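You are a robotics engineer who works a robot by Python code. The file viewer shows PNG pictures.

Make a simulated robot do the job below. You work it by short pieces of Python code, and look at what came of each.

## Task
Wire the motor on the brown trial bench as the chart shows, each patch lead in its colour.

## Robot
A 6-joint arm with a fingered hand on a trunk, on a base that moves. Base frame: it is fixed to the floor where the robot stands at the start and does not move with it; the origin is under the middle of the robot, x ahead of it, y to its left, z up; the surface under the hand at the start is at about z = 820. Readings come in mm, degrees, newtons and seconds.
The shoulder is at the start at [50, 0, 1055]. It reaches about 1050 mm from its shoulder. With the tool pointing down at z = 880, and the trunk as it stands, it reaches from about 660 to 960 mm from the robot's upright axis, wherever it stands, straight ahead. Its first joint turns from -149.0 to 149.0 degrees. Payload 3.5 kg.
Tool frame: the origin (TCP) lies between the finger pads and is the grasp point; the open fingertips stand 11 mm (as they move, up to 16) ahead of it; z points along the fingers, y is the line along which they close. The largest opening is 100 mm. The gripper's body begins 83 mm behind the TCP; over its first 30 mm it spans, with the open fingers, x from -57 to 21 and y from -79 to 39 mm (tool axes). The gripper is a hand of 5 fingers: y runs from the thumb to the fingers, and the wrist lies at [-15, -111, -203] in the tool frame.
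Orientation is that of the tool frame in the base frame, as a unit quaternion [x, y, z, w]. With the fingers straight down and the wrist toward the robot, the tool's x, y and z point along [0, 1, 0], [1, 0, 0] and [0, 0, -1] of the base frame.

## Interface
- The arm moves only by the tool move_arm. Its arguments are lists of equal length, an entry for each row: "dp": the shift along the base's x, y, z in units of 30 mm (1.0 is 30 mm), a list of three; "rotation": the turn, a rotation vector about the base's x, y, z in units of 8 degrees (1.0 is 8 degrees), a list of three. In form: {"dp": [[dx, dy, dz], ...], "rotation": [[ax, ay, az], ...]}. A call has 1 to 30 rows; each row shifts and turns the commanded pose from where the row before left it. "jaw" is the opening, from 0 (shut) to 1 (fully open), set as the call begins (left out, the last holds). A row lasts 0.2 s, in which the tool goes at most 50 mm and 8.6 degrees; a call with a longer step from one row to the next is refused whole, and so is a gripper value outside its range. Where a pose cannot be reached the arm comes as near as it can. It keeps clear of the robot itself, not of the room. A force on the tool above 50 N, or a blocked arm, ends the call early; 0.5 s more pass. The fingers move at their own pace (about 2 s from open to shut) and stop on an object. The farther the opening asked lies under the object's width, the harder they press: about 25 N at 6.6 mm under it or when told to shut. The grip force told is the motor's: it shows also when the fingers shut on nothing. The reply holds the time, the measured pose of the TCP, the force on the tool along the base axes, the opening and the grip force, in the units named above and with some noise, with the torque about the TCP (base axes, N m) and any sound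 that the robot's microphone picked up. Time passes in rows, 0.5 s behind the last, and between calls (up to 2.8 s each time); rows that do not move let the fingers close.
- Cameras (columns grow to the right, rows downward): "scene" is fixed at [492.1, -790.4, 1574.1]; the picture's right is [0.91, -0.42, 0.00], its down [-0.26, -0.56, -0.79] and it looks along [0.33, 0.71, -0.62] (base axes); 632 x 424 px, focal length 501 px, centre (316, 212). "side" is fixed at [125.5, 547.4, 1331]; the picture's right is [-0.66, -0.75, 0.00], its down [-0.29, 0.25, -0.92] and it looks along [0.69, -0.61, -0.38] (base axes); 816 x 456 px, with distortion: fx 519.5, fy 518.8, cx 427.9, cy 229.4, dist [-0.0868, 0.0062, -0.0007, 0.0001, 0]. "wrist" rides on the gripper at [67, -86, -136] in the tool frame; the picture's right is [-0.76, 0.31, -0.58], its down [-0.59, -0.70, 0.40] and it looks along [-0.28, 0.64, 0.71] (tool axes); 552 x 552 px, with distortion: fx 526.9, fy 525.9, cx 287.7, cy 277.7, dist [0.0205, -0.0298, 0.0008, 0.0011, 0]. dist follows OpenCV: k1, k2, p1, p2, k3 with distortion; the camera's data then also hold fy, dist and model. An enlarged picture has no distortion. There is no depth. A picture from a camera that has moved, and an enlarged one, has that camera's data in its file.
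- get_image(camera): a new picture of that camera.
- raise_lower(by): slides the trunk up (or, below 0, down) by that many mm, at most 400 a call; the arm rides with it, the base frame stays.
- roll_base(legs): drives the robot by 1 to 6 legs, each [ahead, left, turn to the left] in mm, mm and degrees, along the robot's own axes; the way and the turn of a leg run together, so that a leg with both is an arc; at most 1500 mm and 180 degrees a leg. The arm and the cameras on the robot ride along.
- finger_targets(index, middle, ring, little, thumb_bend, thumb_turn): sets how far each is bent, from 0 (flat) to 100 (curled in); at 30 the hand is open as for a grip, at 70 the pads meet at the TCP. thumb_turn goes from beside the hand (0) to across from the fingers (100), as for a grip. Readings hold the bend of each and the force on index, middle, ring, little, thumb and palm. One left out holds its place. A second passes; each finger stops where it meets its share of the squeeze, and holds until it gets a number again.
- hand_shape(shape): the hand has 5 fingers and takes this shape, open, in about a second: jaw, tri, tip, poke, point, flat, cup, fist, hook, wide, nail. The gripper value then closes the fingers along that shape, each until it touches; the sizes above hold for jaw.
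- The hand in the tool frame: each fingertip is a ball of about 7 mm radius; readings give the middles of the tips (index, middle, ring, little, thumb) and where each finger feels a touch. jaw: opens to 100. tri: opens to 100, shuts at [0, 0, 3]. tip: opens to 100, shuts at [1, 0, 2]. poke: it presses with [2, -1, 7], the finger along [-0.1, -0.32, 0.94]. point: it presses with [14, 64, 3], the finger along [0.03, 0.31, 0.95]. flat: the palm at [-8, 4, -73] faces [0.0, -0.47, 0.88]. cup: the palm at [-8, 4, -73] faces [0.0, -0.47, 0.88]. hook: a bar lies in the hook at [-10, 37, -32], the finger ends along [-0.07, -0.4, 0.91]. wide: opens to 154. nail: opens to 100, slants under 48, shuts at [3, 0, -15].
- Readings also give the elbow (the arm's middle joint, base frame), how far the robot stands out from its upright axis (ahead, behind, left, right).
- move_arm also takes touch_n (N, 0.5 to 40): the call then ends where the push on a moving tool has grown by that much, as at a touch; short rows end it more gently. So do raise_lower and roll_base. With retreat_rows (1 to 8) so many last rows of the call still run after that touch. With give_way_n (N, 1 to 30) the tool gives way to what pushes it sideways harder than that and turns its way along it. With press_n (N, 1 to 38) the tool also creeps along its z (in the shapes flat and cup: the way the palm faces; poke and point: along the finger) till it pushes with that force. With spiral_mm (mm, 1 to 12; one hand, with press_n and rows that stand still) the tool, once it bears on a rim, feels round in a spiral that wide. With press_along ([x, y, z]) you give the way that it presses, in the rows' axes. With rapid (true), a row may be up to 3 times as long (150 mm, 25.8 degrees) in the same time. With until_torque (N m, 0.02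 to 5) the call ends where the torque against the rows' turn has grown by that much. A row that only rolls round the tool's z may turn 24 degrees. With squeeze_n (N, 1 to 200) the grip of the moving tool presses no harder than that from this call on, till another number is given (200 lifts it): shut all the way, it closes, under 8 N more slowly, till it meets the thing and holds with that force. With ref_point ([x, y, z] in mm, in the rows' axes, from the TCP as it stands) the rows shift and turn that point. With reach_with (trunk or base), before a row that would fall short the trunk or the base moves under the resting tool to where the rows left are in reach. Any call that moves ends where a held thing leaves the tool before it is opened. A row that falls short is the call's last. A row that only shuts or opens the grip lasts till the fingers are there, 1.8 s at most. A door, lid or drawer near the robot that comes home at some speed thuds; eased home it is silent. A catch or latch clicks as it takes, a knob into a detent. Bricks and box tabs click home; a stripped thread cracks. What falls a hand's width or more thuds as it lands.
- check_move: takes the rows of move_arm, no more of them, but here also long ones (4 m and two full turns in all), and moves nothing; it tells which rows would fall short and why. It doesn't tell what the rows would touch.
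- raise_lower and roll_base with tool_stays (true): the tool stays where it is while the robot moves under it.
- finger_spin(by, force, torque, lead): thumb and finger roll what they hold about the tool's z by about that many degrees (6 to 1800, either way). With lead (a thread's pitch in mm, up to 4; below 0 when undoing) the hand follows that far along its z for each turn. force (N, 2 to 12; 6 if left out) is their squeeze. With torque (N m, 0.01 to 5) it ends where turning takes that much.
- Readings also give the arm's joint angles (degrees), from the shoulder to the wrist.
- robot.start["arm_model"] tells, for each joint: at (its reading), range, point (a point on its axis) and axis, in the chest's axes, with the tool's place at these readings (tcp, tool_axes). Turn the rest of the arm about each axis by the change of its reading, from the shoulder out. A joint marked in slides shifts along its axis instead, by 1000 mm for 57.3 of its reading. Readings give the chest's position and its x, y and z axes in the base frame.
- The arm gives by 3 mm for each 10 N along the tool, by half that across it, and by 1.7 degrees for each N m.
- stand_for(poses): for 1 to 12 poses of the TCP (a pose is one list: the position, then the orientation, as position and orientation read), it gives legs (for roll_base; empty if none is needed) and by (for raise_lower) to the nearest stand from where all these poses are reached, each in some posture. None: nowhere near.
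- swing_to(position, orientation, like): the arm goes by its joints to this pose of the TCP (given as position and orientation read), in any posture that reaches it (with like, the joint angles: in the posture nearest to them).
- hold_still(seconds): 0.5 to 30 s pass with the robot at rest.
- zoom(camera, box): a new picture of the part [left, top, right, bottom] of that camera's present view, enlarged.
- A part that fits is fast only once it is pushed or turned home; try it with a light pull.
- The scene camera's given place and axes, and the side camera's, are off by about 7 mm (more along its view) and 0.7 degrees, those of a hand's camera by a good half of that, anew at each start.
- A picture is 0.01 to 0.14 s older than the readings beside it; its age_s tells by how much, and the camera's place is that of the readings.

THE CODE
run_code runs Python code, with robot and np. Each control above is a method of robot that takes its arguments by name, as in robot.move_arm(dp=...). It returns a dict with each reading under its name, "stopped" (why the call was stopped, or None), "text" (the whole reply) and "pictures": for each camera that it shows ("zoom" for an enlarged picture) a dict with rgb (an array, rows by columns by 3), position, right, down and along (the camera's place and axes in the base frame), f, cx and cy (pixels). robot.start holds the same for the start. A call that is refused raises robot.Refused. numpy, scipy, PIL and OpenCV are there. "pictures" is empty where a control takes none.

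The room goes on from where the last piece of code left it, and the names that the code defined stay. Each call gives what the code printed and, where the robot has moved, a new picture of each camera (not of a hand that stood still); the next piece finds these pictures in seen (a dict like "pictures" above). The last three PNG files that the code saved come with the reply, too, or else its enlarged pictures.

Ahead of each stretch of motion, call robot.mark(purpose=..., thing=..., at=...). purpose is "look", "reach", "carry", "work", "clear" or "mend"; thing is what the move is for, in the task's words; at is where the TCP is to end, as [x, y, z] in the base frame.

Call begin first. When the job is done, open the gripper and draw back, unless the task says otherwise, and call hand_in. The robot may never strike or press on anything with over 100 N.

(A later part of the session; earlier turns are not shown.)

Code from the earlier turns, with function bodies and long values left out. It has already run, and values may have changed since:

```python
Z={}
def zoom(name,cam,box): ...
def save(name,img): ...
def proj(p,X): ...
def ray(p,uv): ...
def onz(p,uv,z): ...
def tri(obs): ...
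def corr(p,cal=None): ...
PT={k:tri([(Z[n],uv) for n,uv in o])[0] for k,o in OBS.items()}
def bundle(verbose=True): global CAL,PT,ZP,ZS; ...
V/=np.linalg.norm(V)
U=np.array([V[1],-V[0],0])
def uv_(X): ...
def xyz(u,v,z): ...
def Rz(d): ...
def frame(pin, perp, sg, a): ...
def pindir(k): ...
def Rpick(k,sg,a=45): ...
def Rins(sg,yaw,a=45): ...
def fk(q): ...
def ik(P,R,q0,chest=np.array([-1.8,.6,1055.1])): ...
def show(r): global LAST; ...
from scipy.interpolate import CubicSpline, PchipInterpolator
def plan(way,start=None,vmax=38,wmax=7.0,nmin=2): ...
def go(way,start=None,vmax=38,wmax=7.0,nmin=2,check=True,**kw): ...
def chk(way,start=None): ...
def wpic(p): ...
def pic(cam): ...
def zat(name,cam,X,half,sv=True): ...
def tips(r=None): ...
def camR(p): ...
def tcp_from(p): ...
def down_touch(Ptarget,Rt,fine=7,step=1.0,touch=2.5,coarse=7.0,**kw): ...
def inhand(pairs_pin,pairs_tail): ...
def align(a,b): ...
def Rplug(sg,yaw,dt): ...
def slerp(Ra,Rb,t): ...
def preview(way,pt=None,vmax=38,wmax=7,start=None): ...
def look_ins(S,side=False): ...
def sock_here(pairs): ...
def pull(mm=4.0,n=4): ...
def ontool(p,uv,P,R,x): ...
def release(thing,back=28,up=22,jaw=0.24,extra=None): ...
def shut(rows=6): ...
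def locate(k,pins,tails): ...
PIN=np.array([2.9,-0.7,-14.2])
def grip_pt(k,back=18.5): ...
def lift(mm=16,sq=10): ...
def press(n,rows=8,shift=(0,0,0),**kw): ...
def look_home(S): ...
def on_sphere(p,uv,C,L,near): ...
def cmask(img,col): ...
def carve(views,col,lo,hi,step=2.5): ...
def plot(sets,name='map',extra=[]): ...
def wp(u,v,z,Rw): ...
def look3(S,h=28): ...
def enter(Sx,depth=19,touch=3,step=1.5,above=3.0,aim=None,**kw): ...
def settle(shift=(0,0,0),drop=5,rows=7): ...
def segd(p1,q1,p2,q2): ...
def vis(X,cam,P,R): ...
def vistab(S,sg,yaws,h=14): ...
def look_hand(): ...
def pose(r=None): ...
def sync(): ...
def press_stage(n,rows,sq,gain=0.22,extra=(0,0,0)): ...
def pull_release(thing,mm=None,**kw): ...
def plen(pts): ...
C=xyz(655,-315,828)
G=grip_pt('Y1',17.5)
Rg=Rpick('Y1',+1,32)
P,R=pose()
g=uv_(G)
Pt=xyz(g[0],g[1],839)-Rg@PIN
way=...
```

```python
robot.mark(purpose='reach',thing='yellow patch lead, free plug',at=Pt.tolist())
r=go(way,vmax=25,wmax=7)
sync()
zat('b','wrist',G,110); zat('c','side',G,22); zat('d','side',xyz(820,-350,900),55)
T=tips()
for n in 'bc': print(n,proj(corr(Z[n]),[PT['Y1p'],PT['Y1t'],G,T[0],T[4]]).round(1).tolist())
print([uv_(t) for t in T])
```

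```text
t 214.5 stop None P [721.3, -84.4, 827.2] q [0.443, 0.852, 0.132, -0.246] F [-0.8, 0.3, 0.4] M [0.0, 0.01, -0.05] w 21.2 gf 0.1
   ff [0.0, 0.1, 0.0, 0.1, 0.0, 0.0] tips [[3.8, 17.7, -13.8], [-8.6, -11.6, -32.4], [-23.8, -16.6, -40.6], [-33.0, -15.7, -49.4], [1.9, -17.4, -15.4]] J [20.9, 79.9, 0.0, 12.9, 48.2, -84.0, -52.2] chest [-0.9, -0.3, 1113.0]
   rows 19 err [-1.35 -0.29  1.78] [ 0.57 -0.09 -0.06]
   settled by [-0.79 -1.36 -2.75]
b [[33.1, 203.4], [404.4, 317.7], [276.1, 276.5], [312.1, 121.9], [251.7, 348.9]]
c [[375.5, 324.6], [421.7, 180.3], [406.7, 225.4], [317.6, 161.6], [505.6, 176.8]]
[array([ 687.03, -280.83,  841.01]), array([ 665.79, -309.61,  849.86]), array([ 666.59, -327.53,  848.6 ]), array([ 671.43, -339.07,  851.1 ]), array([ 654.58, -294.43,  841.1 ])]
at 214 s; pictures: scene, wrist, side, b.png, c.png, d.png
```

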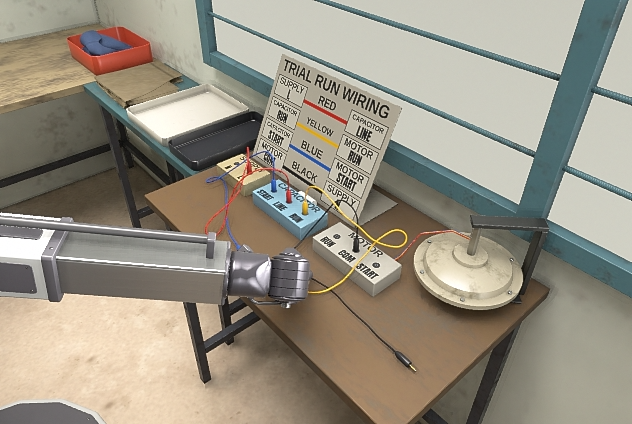

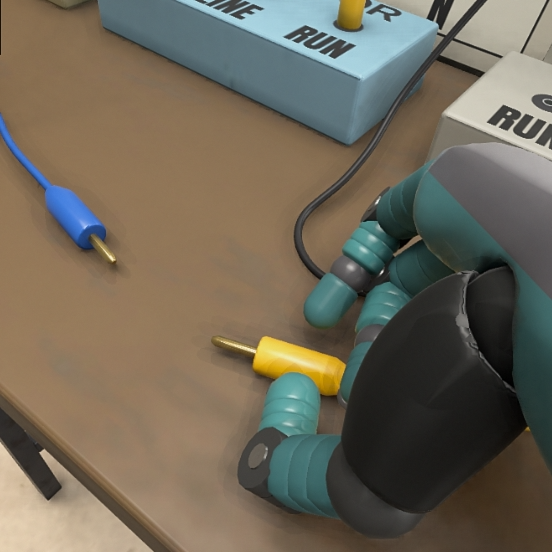

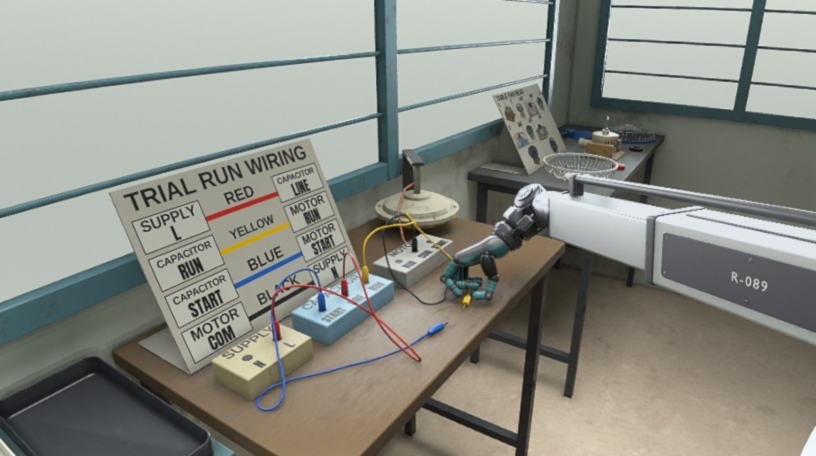

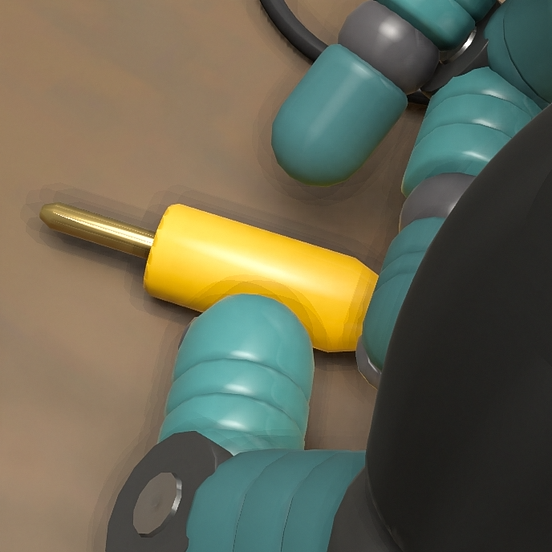

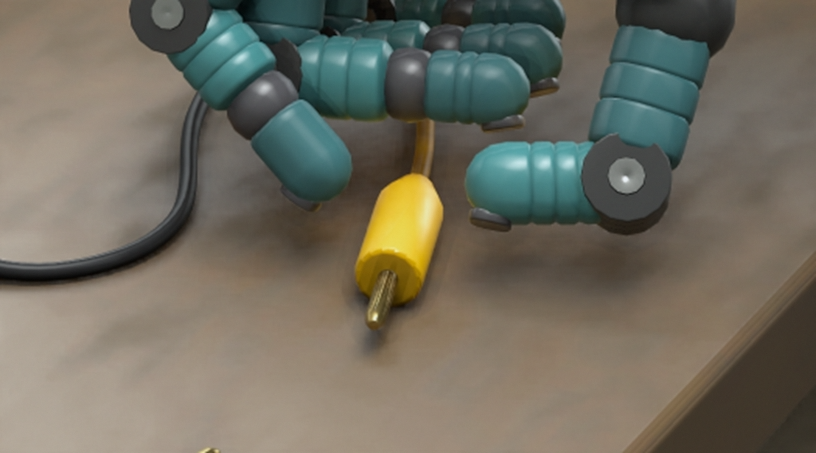

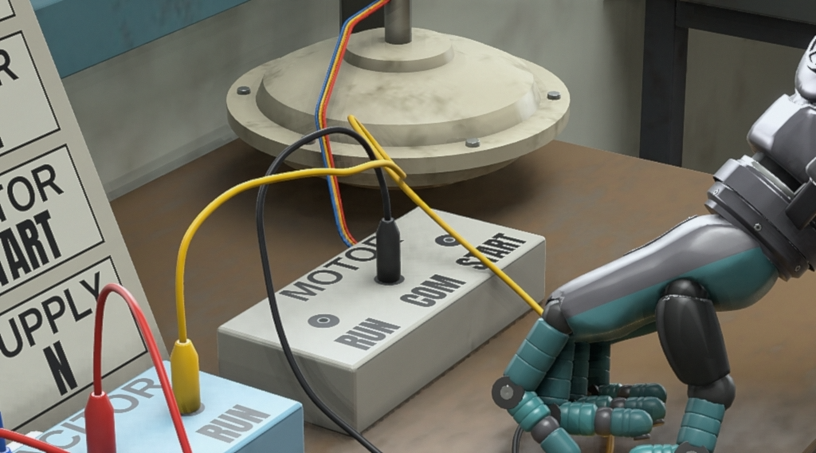

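```python
P,R=pose(); pin=P+R@PIN
sh=(G-pin); sh[2]=0; sh=sh-0.7*R[:,1]*[1,1,0]; print(uv_(sh))
robot.mark(purpose='reach',thing='yellow patch lead, free plug',at=(P+sh+[0,0,-11]).tolist())
r=settle(sh,drop=10)
if max(tips()[[0,4]][:,2])<831.5:
    r=shut(rows=10)
zat('b','wrist',G,110); zat('c','side',G,22)
```

```text
[1.92 0.86 0.  ]
t 216.1 stop None P [723.4, -83.6, 814.5] q [0.442, 0.853, 0.131, -0.244] F [1.7, -0.4, 3.0] M [0.01, -0.04, -0.01] w 21.8 gf 0.0
   ff [2.6, 0.1, 0.0, 0.0, 0.0, 0.0] tips [[3.8, 17.7, -13.8], [-8.6, -11.6, -32.4], [-23.8, -16.6, -40.6], [-33.0, -15.7, -49.4], [3.4, -19.3, -15.1]] J [20.8, 79.0, 0.0, 13.1, 48.3, -83.3, -52.8] chest [-1.0, -0.3, 1112.9]
[[-1.5, 15.8, -7.7], None, None, None, None] [array([ 689.24, -280.55,  828.34]), array([ 654.56, -293.49,  828.94])]
t 218.3 stop None P [723.5, -83.5, 814.6] q [0.442, 0.853, 0.131, -0.245] F [-0.5, 1.0, 3.8] M [-0.02, 0.03, -0.04] w 6.5 gf 5.0
   ff [7.3, 0.0, 0.0, 0.1, 8.9, 0.0] tips [[4.0, 9.5, -15.3], [-7.7, -13.8, -44.6], [-23.4, -19.0, -51.3], [-31.6, -16.2, -60.1], [3.6, -12.0, -15.3]] J [20.8, 79.0, 0.0, 13.1, 48.2, -83.3, -52.8] chest [-1.1, -0.3, 1113.0]
[[3.0, 5.5, -13.7], None, None, None, [2.5, -8.1, -13.8]] [array([ 681.82, -283.75,  829.74]), array([ 661.59, -291.02,  829.38])]
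at 218 s; pictures: scene, wrist, side, b.png, c.png
```

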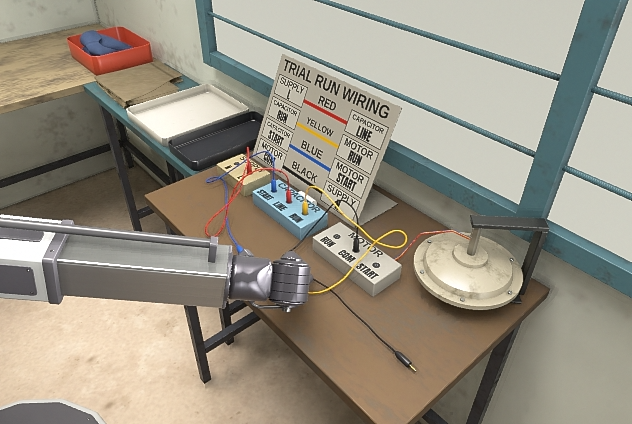

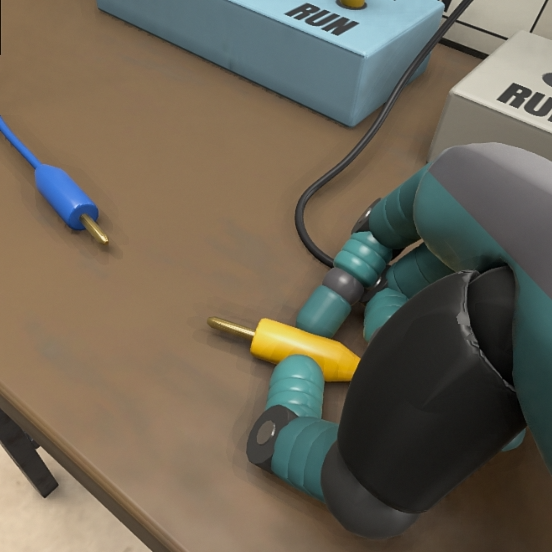

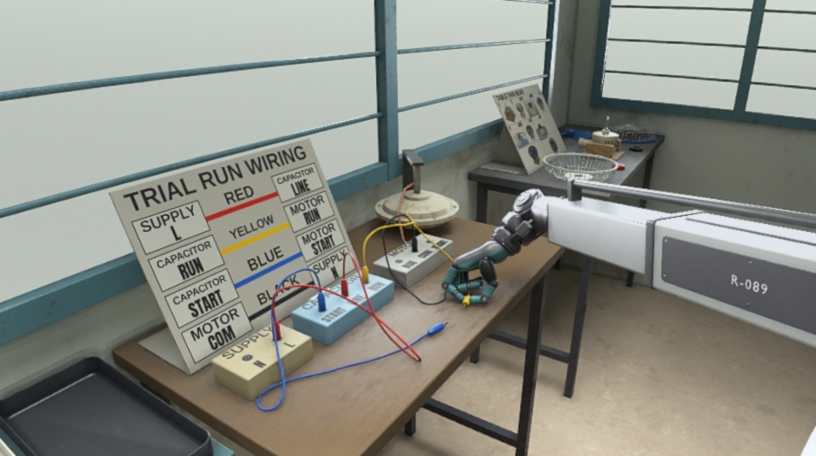

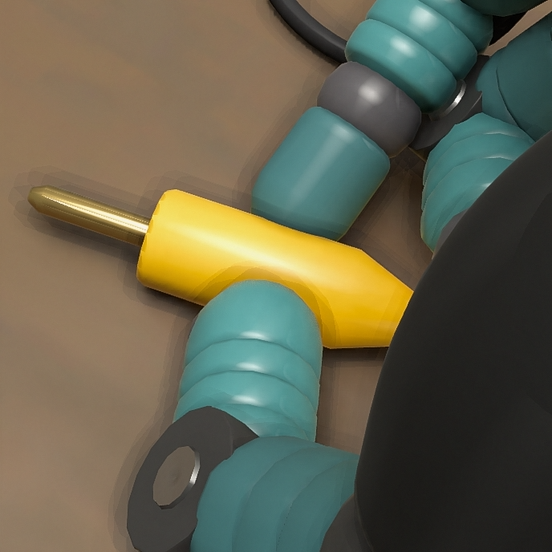

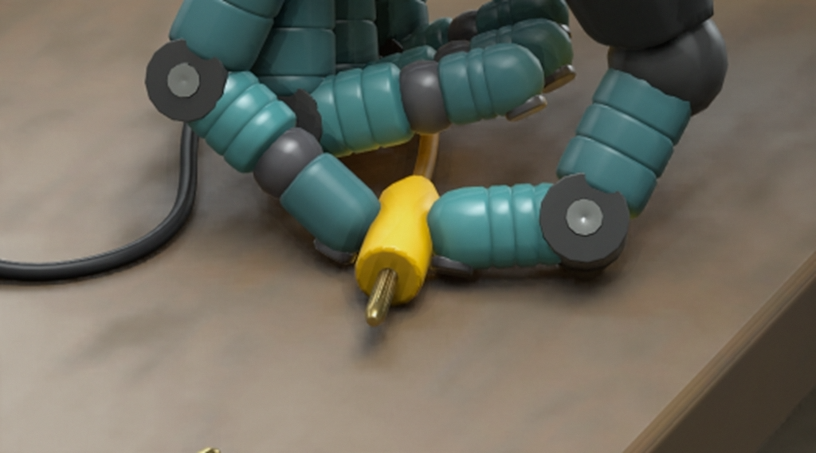

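```python
P,R=pose()
pt=(PT['Y1p']-P)@R; dt=pindir('Y1')@R
robot.mark(purpose='carry',thing='yellow patch lead, free plug to MOTOR RUN',at=(PT['mRUN']+[0,0,40]).tolist())
r=lift(); sync()
zat('e','scene',xyz(810,-330,900),70,sv=False); zat('f','side',xyz(810,-330,900),62,sv=False)
P,R=pose(); C=P+R@(pt-24*dt)
zat('b','wrist',C,95); zat('c','side',C,24)
for n in 'bc': print(n,'pin,face,tail',proj(corr(Z[n]),[P+R@pt,P+R@(pt-18*dt),P+R@(pt-52*dt)]).round(1).tolist())
a=Z['e']['rgb']; b=Z['f']['rgb']; im=np.zeros((max(a.shape[0],b.shape[0]),a.shape[1]+b.shape[1],3),np.uint8); im[:a.shape[0],:a.shape[1]]=a; im[:b.shape[0],a.shape[1]:]=b; save('ef',im)
```

```text
t 219.4 stop None P [723.5, -83.7, 828.3] q [0.442, 0.853, 0.131, -0.245] F [-0.3, -0.3, 0.1] M [0.02, 0.03, -0.01] w 4.9 gf 4.1
   ff [6.8, 0.1, 0.0, 0.0, 6.9, 0.0] tips [[3.8, 10.6, -14.0], [-8.0, -15.5, -45.8], [-23.3, -18.8, -52.6], [-31.6, -16.2, -60.1], [3.3, -12.0, -15.1]] J [20.8, 80.0, 0.0, 13.0, 48.1, -84.0, -52.0] chest [-0.9, -0.3, 1112.9]
[[3.7, 5.9, -13.2], None, None, None, [3.4, -7.2, -14.1]]
   settled by [-0.57 -1.03 -0.79]
b pin,face,tail [[72.3, 211.2], [224.3, 259.9], [524.2, 356.0]]
c pin,face,tail [[387.5, 284.7], [402.6, 240.0], [429.7, 159.5]]
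at 219 s; pictures: scene, wrist, side, b.png, c.png, ef.png
```

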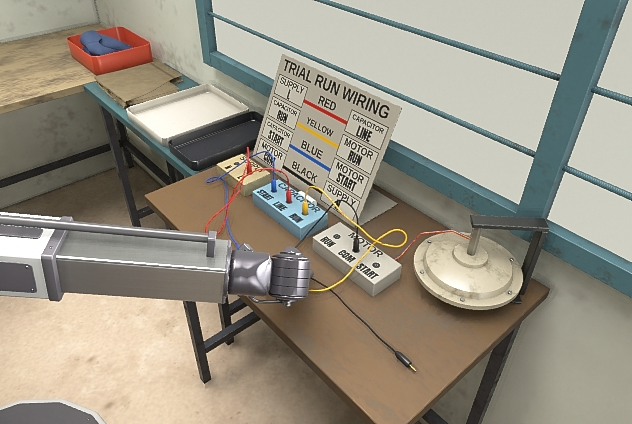

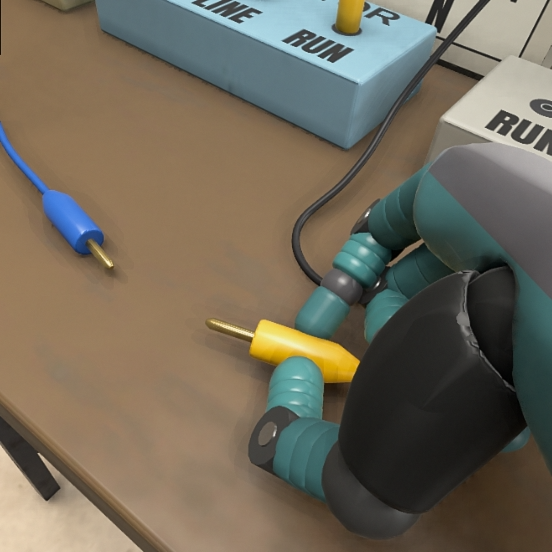

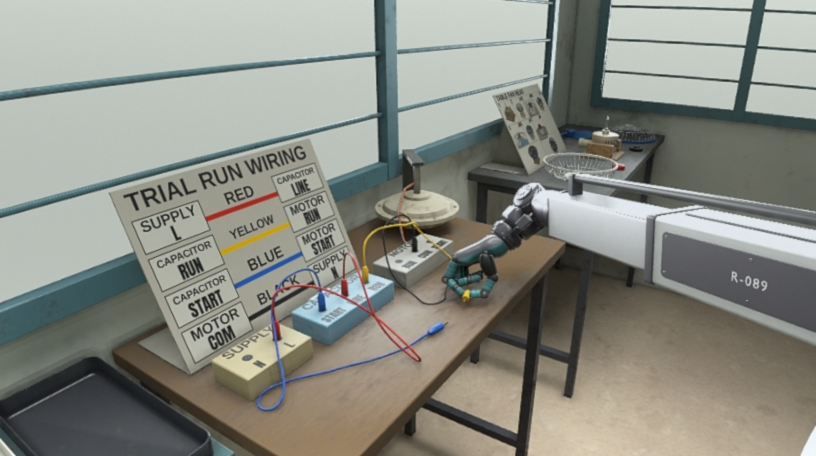

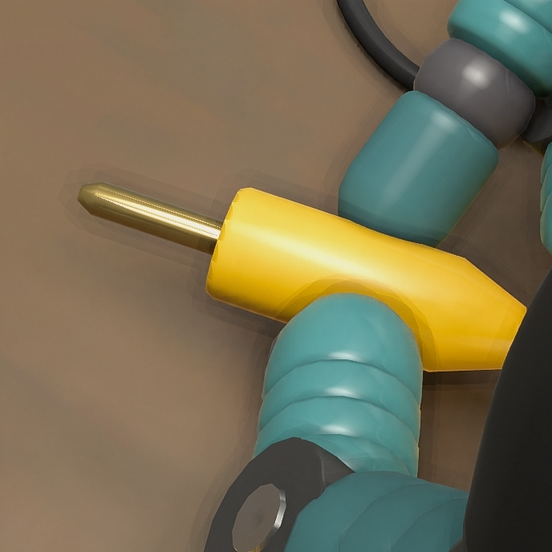

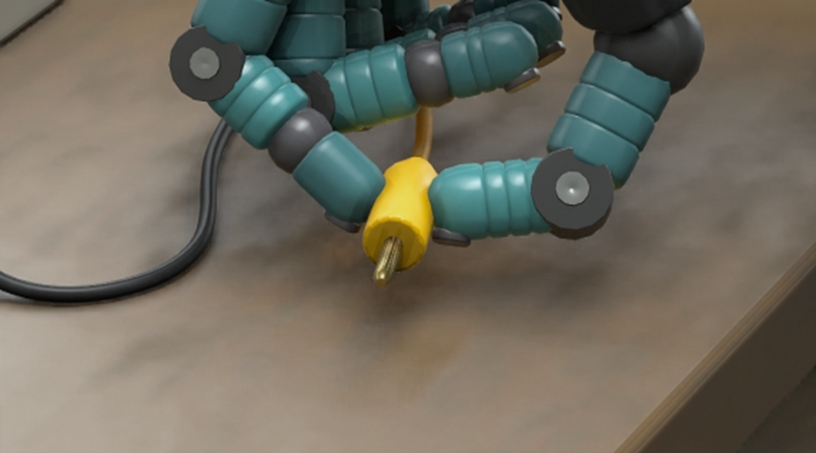

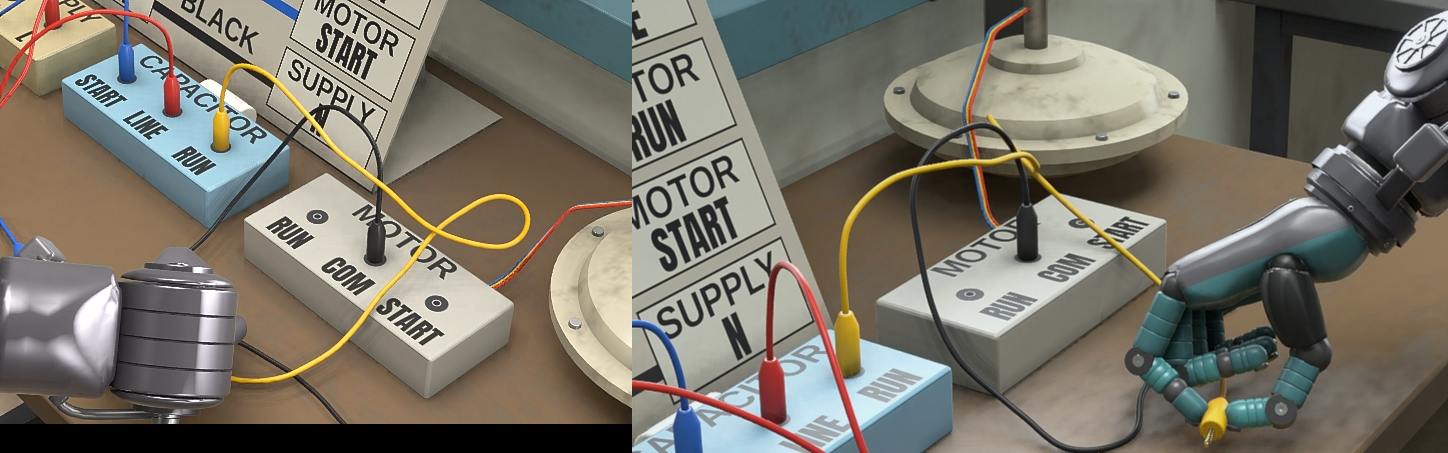

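```python
pt,dt=inhand([('b',(79,195)),('c',(381,281))],[('b',(518,340)),('c',(419,163))])
def dens(pl,step=1.0):
    pl=np.array(pl,float); s=np.concatenate([[0],np.cumsum(np.linalg.norm(np.diff(pl,axis=0),axis=1))]); t=np.arange(0,s[-1],step)
    return PchipInterpolator(s,pl)(t)
def match(n1,pl1,n2,pl2):
    c1,c2=corr(Z[n1]),corr(Z[n2]); D=dens(pl2,1.5)
    for a in pl1:
        res=[tri([(c1,a),(c2,tuple(b))]) for b in D]; e=np.array([r[1][0] for r in res])
        idx=[i for i in range(len(e)) if e[i]<1.5 and e[i]<=e[max(0,i-6):i+7].min()]
        print(a,[uv_(res[i][0]).round().tolist() for i in idx])
off=np.array([632,0])
print('black'); match('e',[(376,225),(380,190),(378,150),(360,118),(335,106),(312,114),(290,137),(260,170),(230,205),(195,247)],'f',np.array([(1028,205),(1026,180),(1012,145),(985,126),(955,130),(925,155),(913,200),(918,260),(930,310),(955,360),(1000,405),(1060,445),(1110,447),(1138,420)])-off)
print('yellow'); match('e',[(221,112),(226,80),(240,66),(265,72),(290,98),(312,122),(330,145),(360,168),(385,187),(415,215),(435,228),(470,243),(505,245),(527,225),(520,202),(495,196),(465,207),(415,258),(385,292),(355,322),(330,350)],'f',np.array([(846,313),(843,270),(845,220),(865,190),(900,168),(940,161),(990,161),(1020,155),(1036,163),(1020,150),(992,118),(990,120),(1010,143),(1040,178),(1080,215),(1120,248),(1160,283)])-off)
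S=PT['mRUN']; vistab(S,+1,[-45,-30,-20,-10,0])
```

```text
pin [ 660.81 -255.41  841.28] [0.25 0.25] tail [ 677.66 -303.46  840.04] [0.02 0.02] len 50.9 dir uvz [-0.33  0.94  0.02] | tool pin [32.31 -0.08  4.05] dir [ 0.86 -0.01  0.51]
black
(376, 225) [[838.0, -362.0, 894.0], [884.0, -319.0, 839.0]]
(380, 190) [[842.0, -359.0, 921.0], [888.0, -317.0, 869.0]]
(378, 150) [[850.0, -347.0, 944.0], [887.0, -313.0, 905.0]]
(360, 118) [[859.0, -319.0, 952.0], [872.0, -307.0, 938.0]]
(335, 106) [[849.0, -304.0, 958.0], [861.0, -293.0, 946.0]]
(312, 114) [[826.0, -306.0, 964.0], [857.0, -274.0, 931.0]]
(290, 137) [[807.0, -304.0, 952.0], [847.0, -262.0, 908.0]]
(260, 170) [[830.0, -249.0, 878.0]]
(230, 205) [[806.0, -242.0, 852.0]]
(195, 247) [[772.0, -243.0, 831.0]]
yellow
(221, 112) [[840.0, -192.0, 894.0], [776.0, -269.0, 969.0], [776.0, -269.0, 969.0], [777.0, -267.0, 967.0]]
(226, 80) [[843.0, -195.0, 924.0], [801.0, -244.0, 970.0], [787.0, -261.0, 986.0], [789.0, -259.0, 984.0]]
(240, 66) [[848.0, -204.0, 939.0], [822.0, -235.0, 968.0]]
(265, 72) [[859.0, -220.0, 938.0], [838.0, -243.0, 959.0]]
(290, 98) [[873.0, -233.0, 914.0], [836.0, -272.0, 953.0], [816.0, -294.0, 975.0]]
(312, 122) [[885.0, -245.0, 893.0], [837.0, -295.0, 945.0], [821.0, -311.0, 962.0], [823.0, -309.0, 960.0]]
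(330, 145) [[895.0, -256.0, 872.0], [834.0, -317.0, 939.0], [825.0, -326.0, 949.0], [826.0, -325.0, 948.0]]
(360, 168) [[910.0, -275.0, 853.0], [838.0, -342.0, 932.0], [835.0, -346.0, 936.0], [835.0, -345.0, 935.0]]
(385, 187) [[923.0, -290.0, 837.0], [843.0, -362.0, 925.0], [842.0, -363.0, 926.0], [844.0, -362.0, 924.0]]
(415, 215) [[850.0, -386.0, 911.0], [852.0, -384.0, 909.0]]
(435, 228) [[857.0, -398.0, 904.0], [860.0, -396.0, 901.0]]
(470, 243) [[871.0, -419.0, 895.0], [874.0, -416.0, 893.0]]
(505, 245) [[985.0, -365.0, 791.0], [892.0, -433.0, 891.0], [891.0, -434.0, 893.0], [892.0, -433.0, 891.0]]
(527, 225) [[994.0, -376.0, 814.0], [928.0, -423.0, 883.0], [907.0, -438.0, 904.0], [910.0, -436.0, 901.0]]
(520, 202) [[988.0, -371.0, 838.0], [940.0, -405.0, 886.0], [910.0, -426.0, 915.0]]
(495, 196) [[976.0, -356.0, 841.0], [924.0, -394.0, 893.0], [898.0, -414.0, 920.0], [900.0, -412.0, 918.0]]
(465, 207) [[963.0, -338.0, 825.0], [893.0, -394.0, 900.0], [880.0, -404.0, 914.0], [881.0, -403.0, 913.0]]
(415, 258) [[840.0, -398.0, 886.0]]
(385, 292) [[812.0, -398.0, 871.0]]
(355, 322) [[786.0, -396.0, 858.0]]
(330, 350) []
-45 {'scene': (-1, 10), 'side': (20, -11)} [  10.   48.  -24. -123.]
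-30 {'scene': (-4, 8), 'side': (17, -7)} [  12.   62.  -40. -143.]
-20 {'scene': (-8, 3), 'side': (18, -8)} [  13.   65.  -51. -150.]
-10 {'scene': (-11, -2), 'side': (15, -7)} [  14.   67.  -62. -155.]
0 {'scene': (-16, -6), 'side': (12, -5)} [  16.   67.  -72. -160.]
at 219 s; pictures: none, as the robot has not moved
```

```python
P,R=pose(); Ri=Rplug(+1,-12,dt); Pe=S+[0,0,13]-Ri@pt
e=uv_(Pe+Ri@PIN); print(e)
way=[wp(674,-290,882,slerp(R,Ri,.18)),wp(700,-294,925,slerp(R,Ri,.6)),wp(765,-299,930,slerp(R,Ri,.95)),wp(e[0]-22,e[1],917,Ri),(Pe,Ri)]
preview(way,pt,vmax=22,wmax=6.5)
```

```text
[ 838.87 -302.37  908.52]
0 pinch [ 671. -289.  846.] pin [ 660. -256.  845.] cam [ 591. -325.  981.] wrist [ 602. -432.  997.] little [ 721. -335.  854.] [ 21.  80.  13.  48. -84. -53.]
2 pinch [ 673. -290.  871.] pin [ 659. -258.  865.] cam [ 578. -318.  999.] wrist [ 595. -422. 1028.] little [ 723. -331.  891.] [ 20.  83.  12.  48. -82. -62.]
4 pinch [ 676. -290.  892.] pin [ 661. -261.  879.] cam [ 565. -312. 1007.] wrist [ 586. -408. 1053.] little [ 726. -322.  924.] [ 20.  85.  11.  48. -79. -72.]
6 pinch [ 682. -291.  907.] pin [ 667. -265.  889.] cam [ 556. -309. 1008.] wrist [ 578. -397. 1069.] little [ 729. -313.  951.] [ 20.  86.  10.  49. -76. -84.]
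8 pinch [ 690. -292.  919.] pin [ 676. -271.  896.] cam [ 553. -311. 1002.] wrist [ 572. -387. 1077.] little [ 732. -304.  972.] [ 19.  87.   9.  51. -73. -96.]
10 pinch [ 701. -294.  925.] pin [ 689. -278.  897.] cam [ 554. -317.  989.] wrist [ 568. -381. 1077.] little [ 735. -295.  985.] [  19.   87.    9.   53.  -69. -109.]
12 pinch [ 719. -296.  929.] pin [ 710. -286.  897.] cam [ 565. -328.  970.] wrist [ 569. -376. 1068.] little [ 741. -284.  992.] [  18.   86.    9.   57.  -66. -125.]
14 pinch [ 744. -298.  930.] pin [ 740. -292.  896.] cam [ 589. -341.  952.] wrist [ 580. -374. 1055.] little [ 753. -274.  994.] [  18.   85.    9.   62.  -64. -141.]
16 pinch [ 775. -300.  929.] pin [ 775. -298.  894.] cam [ 622. -351.  940.] wrist [ 605. -376. 1044.] little [ 777. -271.  991.] [  17.   84.   11.   65.  -62. -150.]
18 pinch [ 819. -302.  916.] pin [ 820. -302.  882.] cam [ 667. -357.  923.] wrist [ 646. -379. 1027.] little [ 818. -271.  977.] [  15.   83.   13.   67.  -60. -154.]
20 pinch [ 839. -302.  909.] pin [ 840. -302.  874.] cam [ 687. -357.  915.] wrist [ 666. -379. 1020.] little [ 837. -271.  969.] [  14.   83.   14.   67.  -60. -154.]
every row is in reach
at 219 s; pictures: scene, wrist, side
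```

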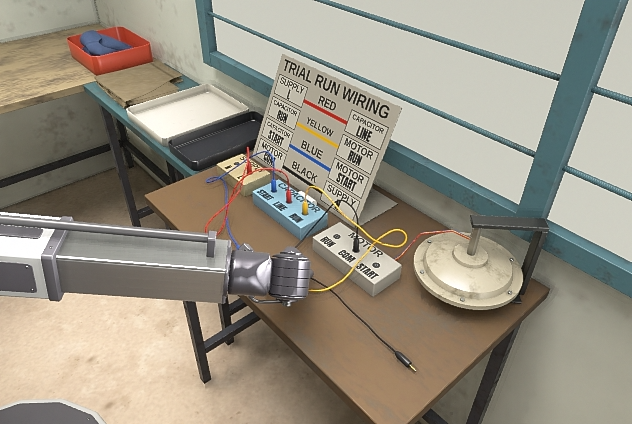

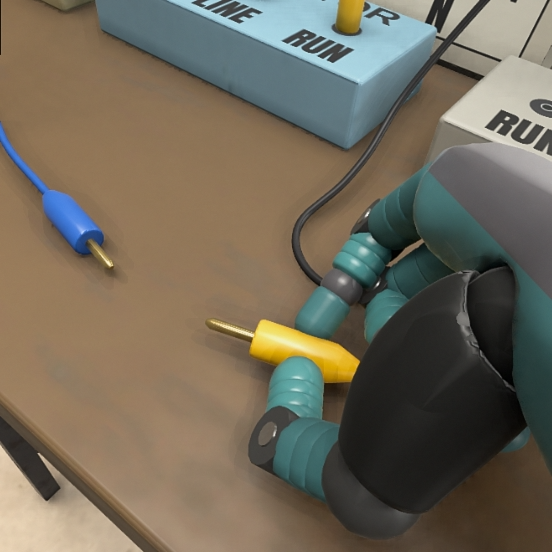

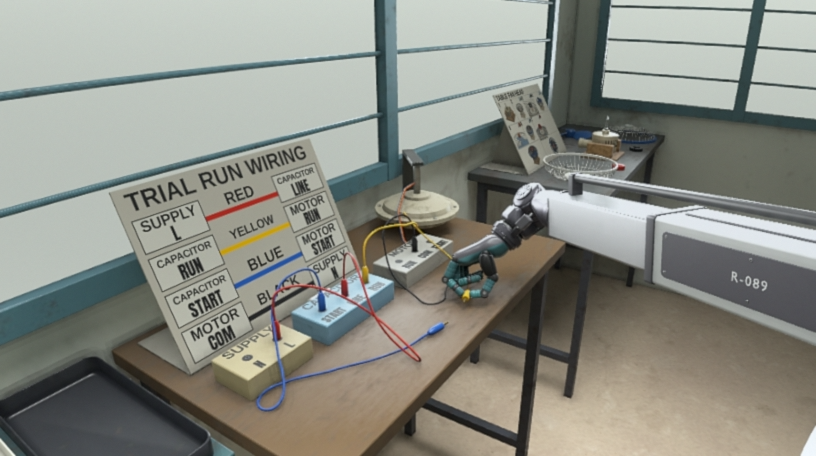

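```python
robot.mark(purpose='carry',thing='yellow patch lead, free plug to MOTOR RUN',at=Pe.tolist())
r=go(way,vmax=22,wmax=6.5,squeeze_n=10); print(r.get('touch'))
sync(); look3(S)
```

```text
t 224.0 stop None P [904.7, -51.4, 904.6] q [-0.025, 0.871, 0.021, 0.49] F [0.0, 0.6, -0.1] M [-0.01, -0.03, -0.02] w 4.9 gf 4.0
   ff [6.5, 0.0, 0.0, 0.0, 6.6, 0.1] tips [[3.8, 10.6, -14.0], [-8.0, -15.5, -45.8], [-23.3, -18.8, -52.6], [-31.6, -16.2, -60.1], [3.3, -12.0, -15.1]] J [14.2, 82.7, 0.0, 14.0, 66.3, -59.3, -153.6] chest [-0.7, -0.1, 1112.9]
   rows 21 err [1.17 2.88 0.84] [ 0.17  0.51 -0.54]
[[2.9, 6.5, -13.6], None, None, None, [3.2, -6.9, -15.1]]
   settled by [-1.38 -1.19 -0.58]
a sock,pin,tail [[313.1, 281.1], [310.5, 245.4], [317.5, 113.7]]
b sock,pin,tail [[73.0, 210.9], [174.5, 229.2], [562.4, 356.2]]
c sock,pin,tail [[410.2, 312.3], [405.3, 273.3], [401.1, 108.3]]
at 224 s; pictures: scene, wrist, side, a.png, b.png, c.png
```

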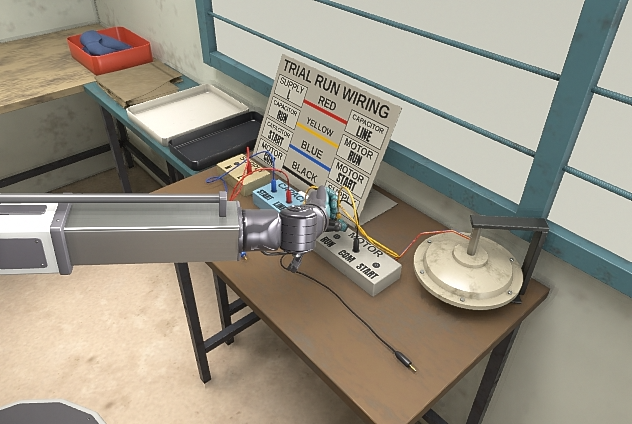

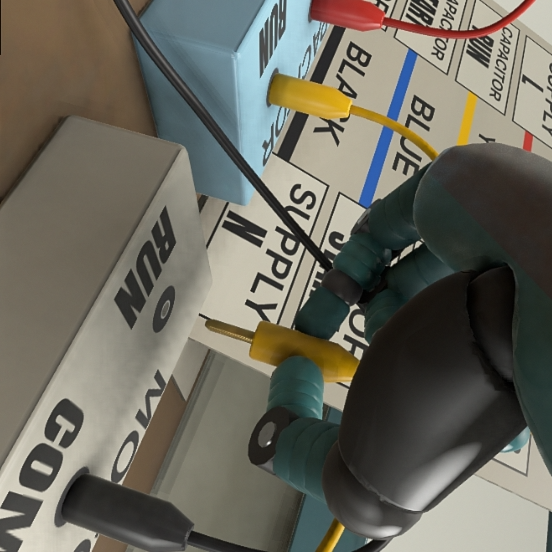

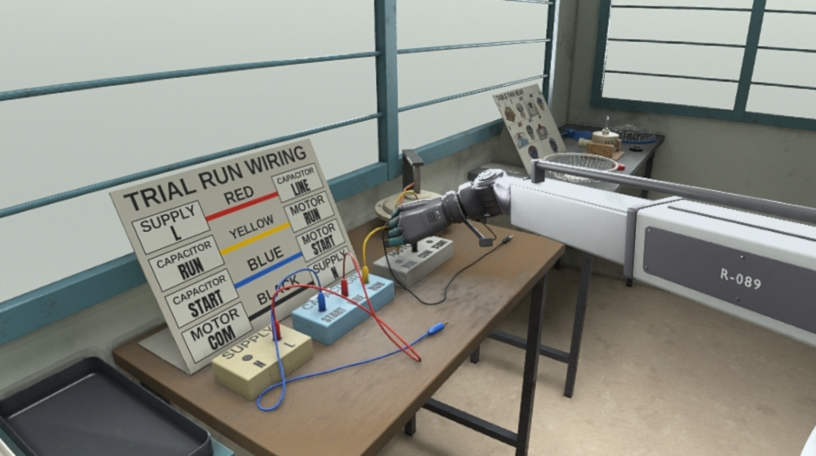

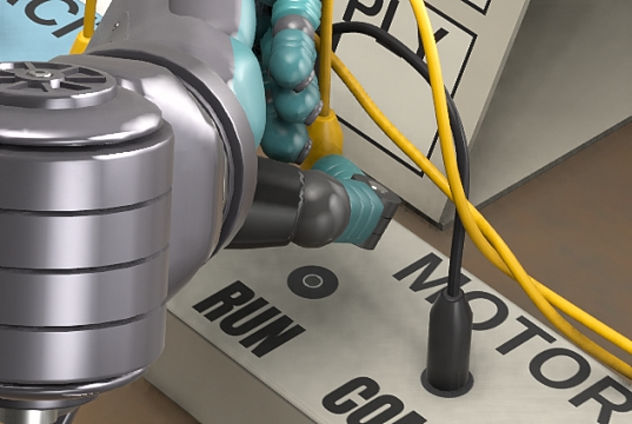

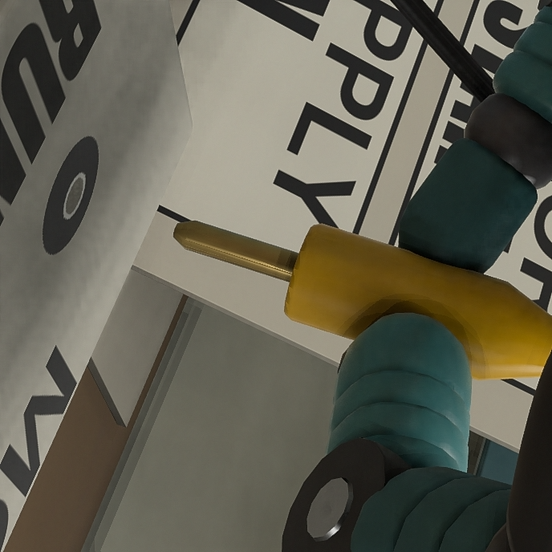

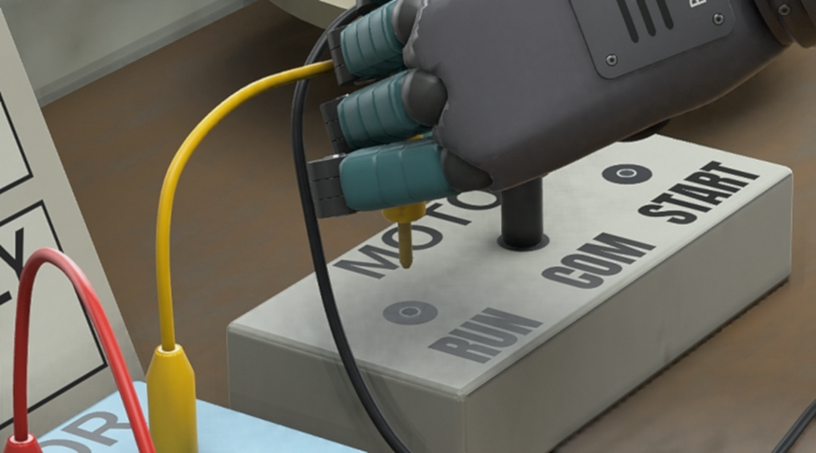

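```python
P,R=pose()
X,e=tri([(corr(Z['b']),(175,230)),(corr(Z['c']),(406,267))]); print(uv_(X),e, uv_(P+R@pt))
Sx=sock_here([('b',(74,196)),('c',(410,312))]); print(uv_(S))
T,e=tri([(corr(Z['a']),(325,114)),(corr(Z['c']),(402,105))]); print('tail?',uv_(T),e)
F,e=tri([(corr(Z['b']),(298,266)),(corr(Z['c']),(404,213))]); print(uv_(F),e,uv_((X-F)/np.linalg.norm(X-F)),uv_(R@dt))
print(uv_(X-Sx))
```

```text
[ 839.66 -300.17  875.24] [np.float64(0.8112657335127019), np.float64(0.8112657335125975)] [ 839.76 -299.72  874.28]
socket [ 838.61 -300.25  861.17] [0.59 0.59]
[ 839.68 -301.62  860.92]
tail? [ 841.27 -301.82  926.48] [np.float64(0.17635754791118263), np.float64(0.17635754791121638)]
[ 839.78 -299.83  892.22] [np.float64(1.1559147906287783), np.float64(1.155914790628738)] [-0.01 -0.02 -1.  ] [-0.01  0.   -1.  ]
[ 1.05  0.09 14.07]
at 224 s; pictures: none, as the robot has not moved
```

```python
pt=(X-P)@R
Sx=Sx+0.3*U-0.3*V
robot.mark(purpose='work',thing='yellow patch lead plug into MOTOR RUN',at=(Sx-[0,0,18]-R@pt).tolist())
r=enter(Sx)
look_home(Sx)
```

```text
t 226.9 stop stopped in row 12: the force on the tool changed by as much as was asked; the commanded pose now lies on the row's line, as far along as the tool got P [903.1, -53.3, 884.1] q [-0.027, 0.869, 0.019, 0.494] F [-0.2, -0.1, 0.4] M [-0.01, 0.01, -0.02] w 5.0 gf 7.1
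   ff [8.2, 0.0, 0.0, 0.0, 8.4, 0.0] tips [[4.6, 9.6, -15.3], [-8.2, -16.0, -47.6], [-23.0, -18.6, -54.4], [-32.3, -17.7, -61.9], [3.3, -12.0, -15.1]] J [14.2, 81.0, 0.0, 14.0, 67.4, -58.5, -156.0] chest [-0.8, -0.1, 1112.9]
   pin vs socket [ 0.53 -0.4  -5.95] touch [[2.9, 6.5, -14.5], None, None, None, [3.3, -7.1, -13.6]] []
c [[312.3, 298.2], [318.7, 150.1]]
d [[114.1, 223.2], [485.8, 345.0]]
at 227 s; pictures: scene, wrist, side, c.png, d.png
```

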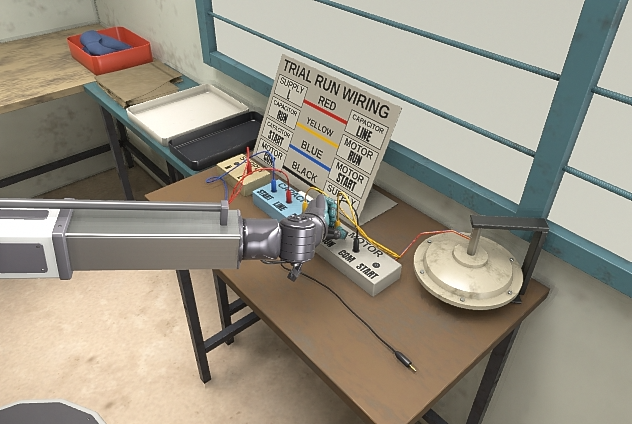

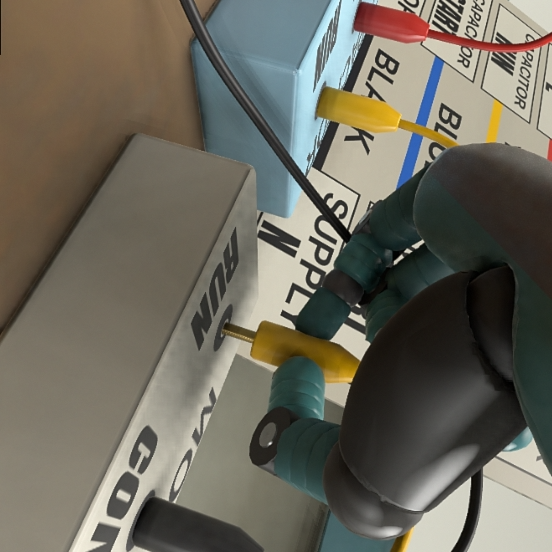

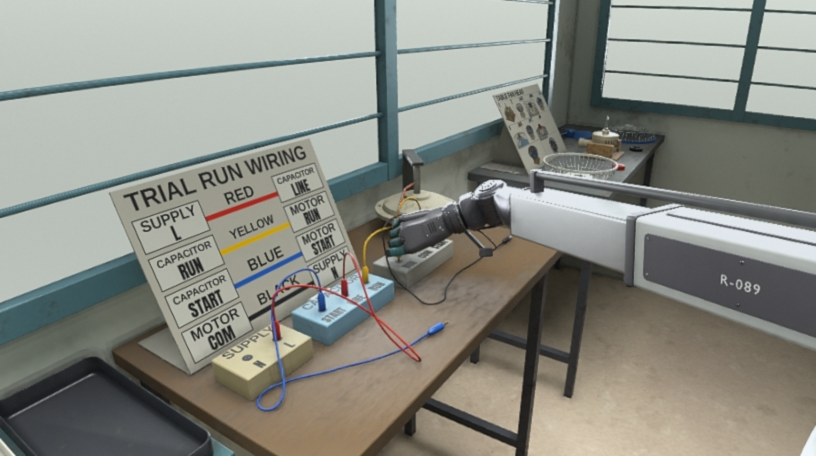

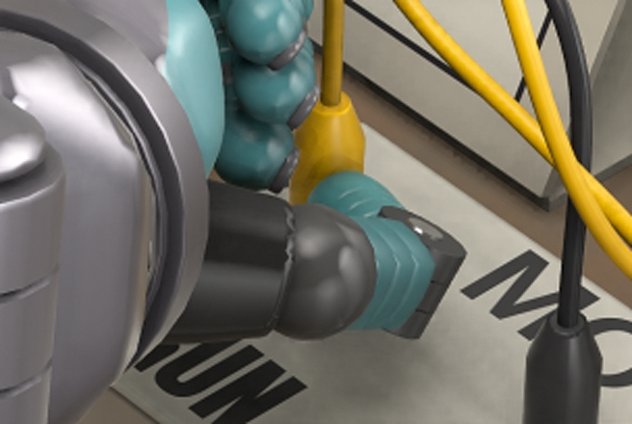

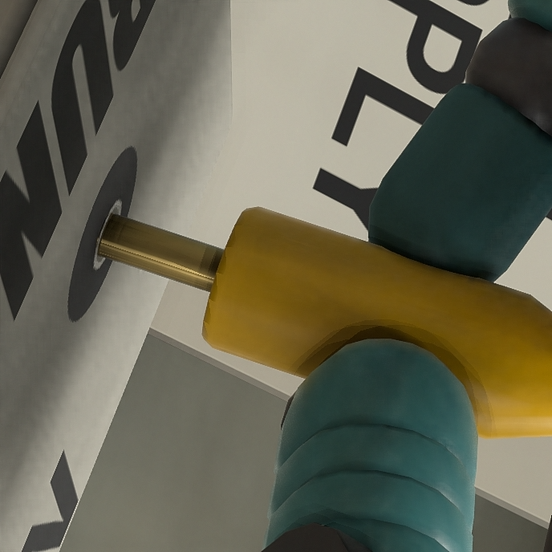

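```python
r=press(19,rows=12,shift=(-1.0,-0.5,0),squeeze_n=25,jaw=0.0)
look_home(Sx)
```

```text
t 229.4 stop None P [899.3, -54.3, 868.0] q [-0.027, 0.869, 0.019, 0.494] F [-1.4, -0.7, 18.5] M [0.0, 0.18, -0.01] w 3.8 gf 24.7
   ff [28.4, 0.0, 0.0, 0.0, 27.0, 0.0] tips [[3.4, 8.7, -15.9], [-8.1, -16.6, -49.6], [-23.0, -18.6, -54.4], [-32.3, -17.7, -61.9], [-0.7, -10.7, -14.4]] J [14.3, 79.7, 0.0, 14.2, 68.2, -58.1, -157.3] chest [-2.2, 0.9, 1111.7]
   dz -16.1 pin vs socket [ -3.4   -0.3  -22.05] touch [[3.4, 6.2, -12.1], None, None, None, [0.7, -6.0, -10.8]] ['mean force: [-0.65, 0.05, 12.1]', 'heard: snap']
c [[312.3, 298.2], [318.7, 150.1]]
d [[112.8, 222.7], [487.1, 346.0]]
at 229 s; pictures: scene, wrist, side, c.png, d.png
```

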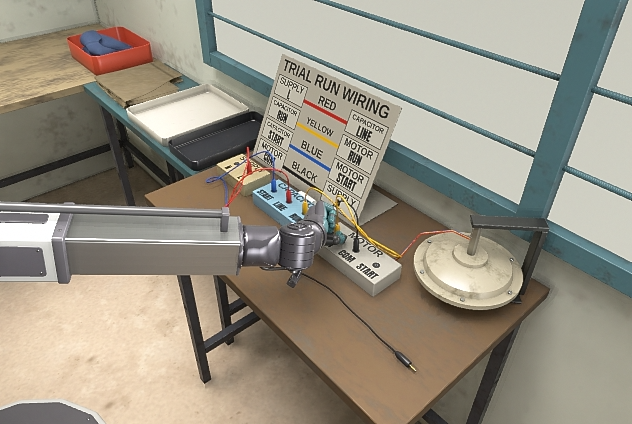

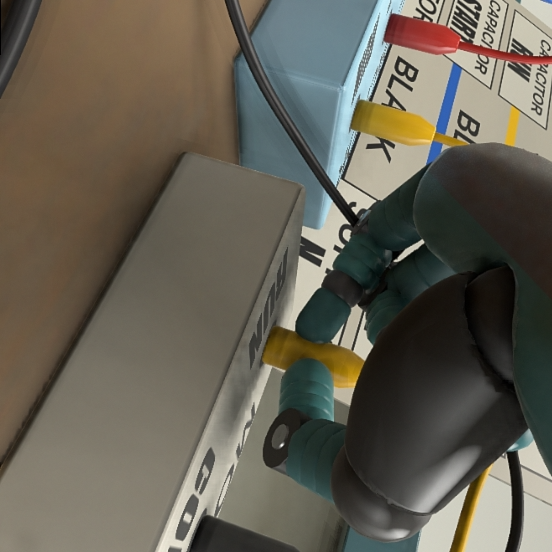

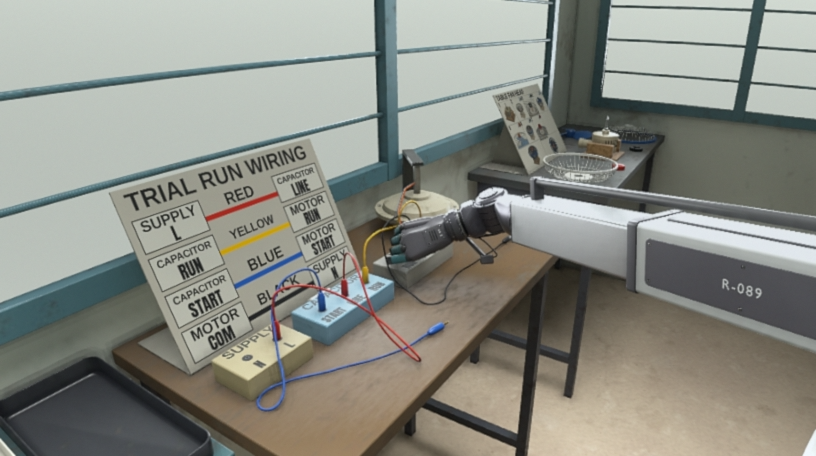

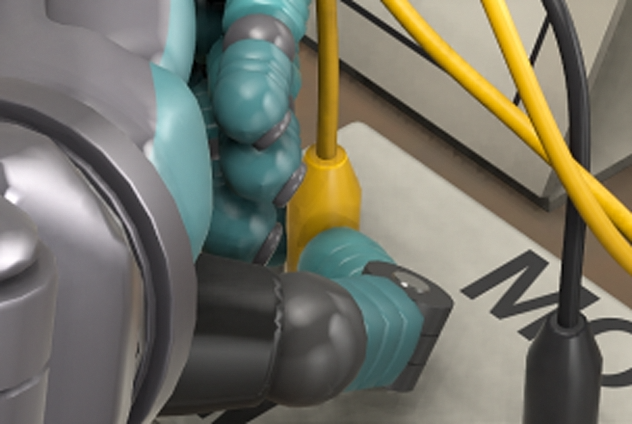

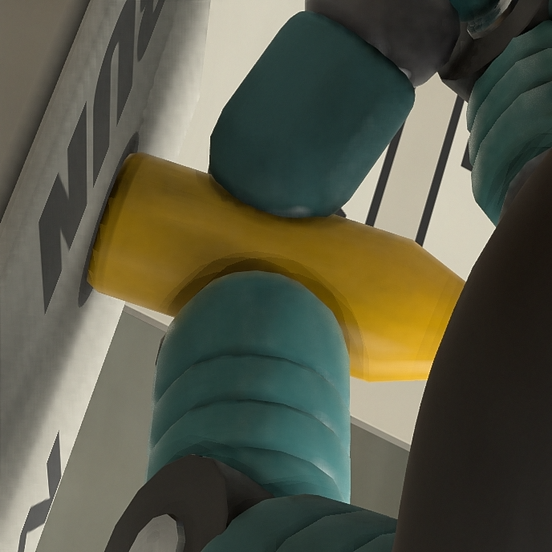

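```python
robot.mark(purpose='work',thing='light pull on the yellow plug in MOTOR RUN',at=(pose()[0]+[0,0,3]).tolist())
ok=pull_release('yellow patch lead plug in MOTOR RUN',mm=10.0,back=36,up=22,jaw=0.22)
C=xyz(727,-595,828)
zat('a','scene',C,20); zat('c','side',C,16); zat('b','scene',xyz(840,-380,880),70)
for n in 'ac': print(n,proj(corr(Z[n]),[C]).round(1).tolist())
```

```text
t 231.2 stop None P [900.9, -53.8, 869.7] q [-0.028, 0.867, 0.021, 0.497] F [-2.2, 0.4, -2.8] M [-0.02, -0.06, 0.01] w 3.2 gf 24.7
   ff [24.7, 0.0, 0.0, 0.1, 23.1, 0.0] tips [[3.4, 8.7, -15.9], [-8.1, -16.6, -49.6], [-23.0, -18.6, -54.4], [-32.3, -17.7, -61.9], [1.0, -11.5, -14.2]] J [14.4, 79.9, 0.0, 14.1, 68.4, -58.3, -157.5] chest [-1.4, -0.4, 1112.9]
   dz 1.7 ['mean force: [-2.23, 0.42, -2.32]']
holds True [-2.23, 0.42, -2.32] 10.0
t 233.9 stop None P [865.9, -56.9, 893.6] q [-0.028, 0.867, 0.021, 0.497] F [-0.3, -0.2, -0.2] M [-0.03, 0.03, -0.02] w 22.2 gf 0.0
   ff [0.1, 0.0, 0.1, 0.0, 0.1, 0.0] tips [[3.5, 18.6, -13.8], [-9.5, -11.8, -33.7], [-24.0, -16.7, -40.8], [-32.8, -15.4, -48.6], [2.2, -18.5, -14.8]] J [15.3, 81.3, 0.0, 12.0, 67.8, -59.6, -156.4] chest [-1.6, -0.4, 1112.9]
a [[316.2, 211.8]]
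c [[407.5, 224.8]]
at 234 s; pictures: scene, wrist, side, a.png, c.png, b.png
```

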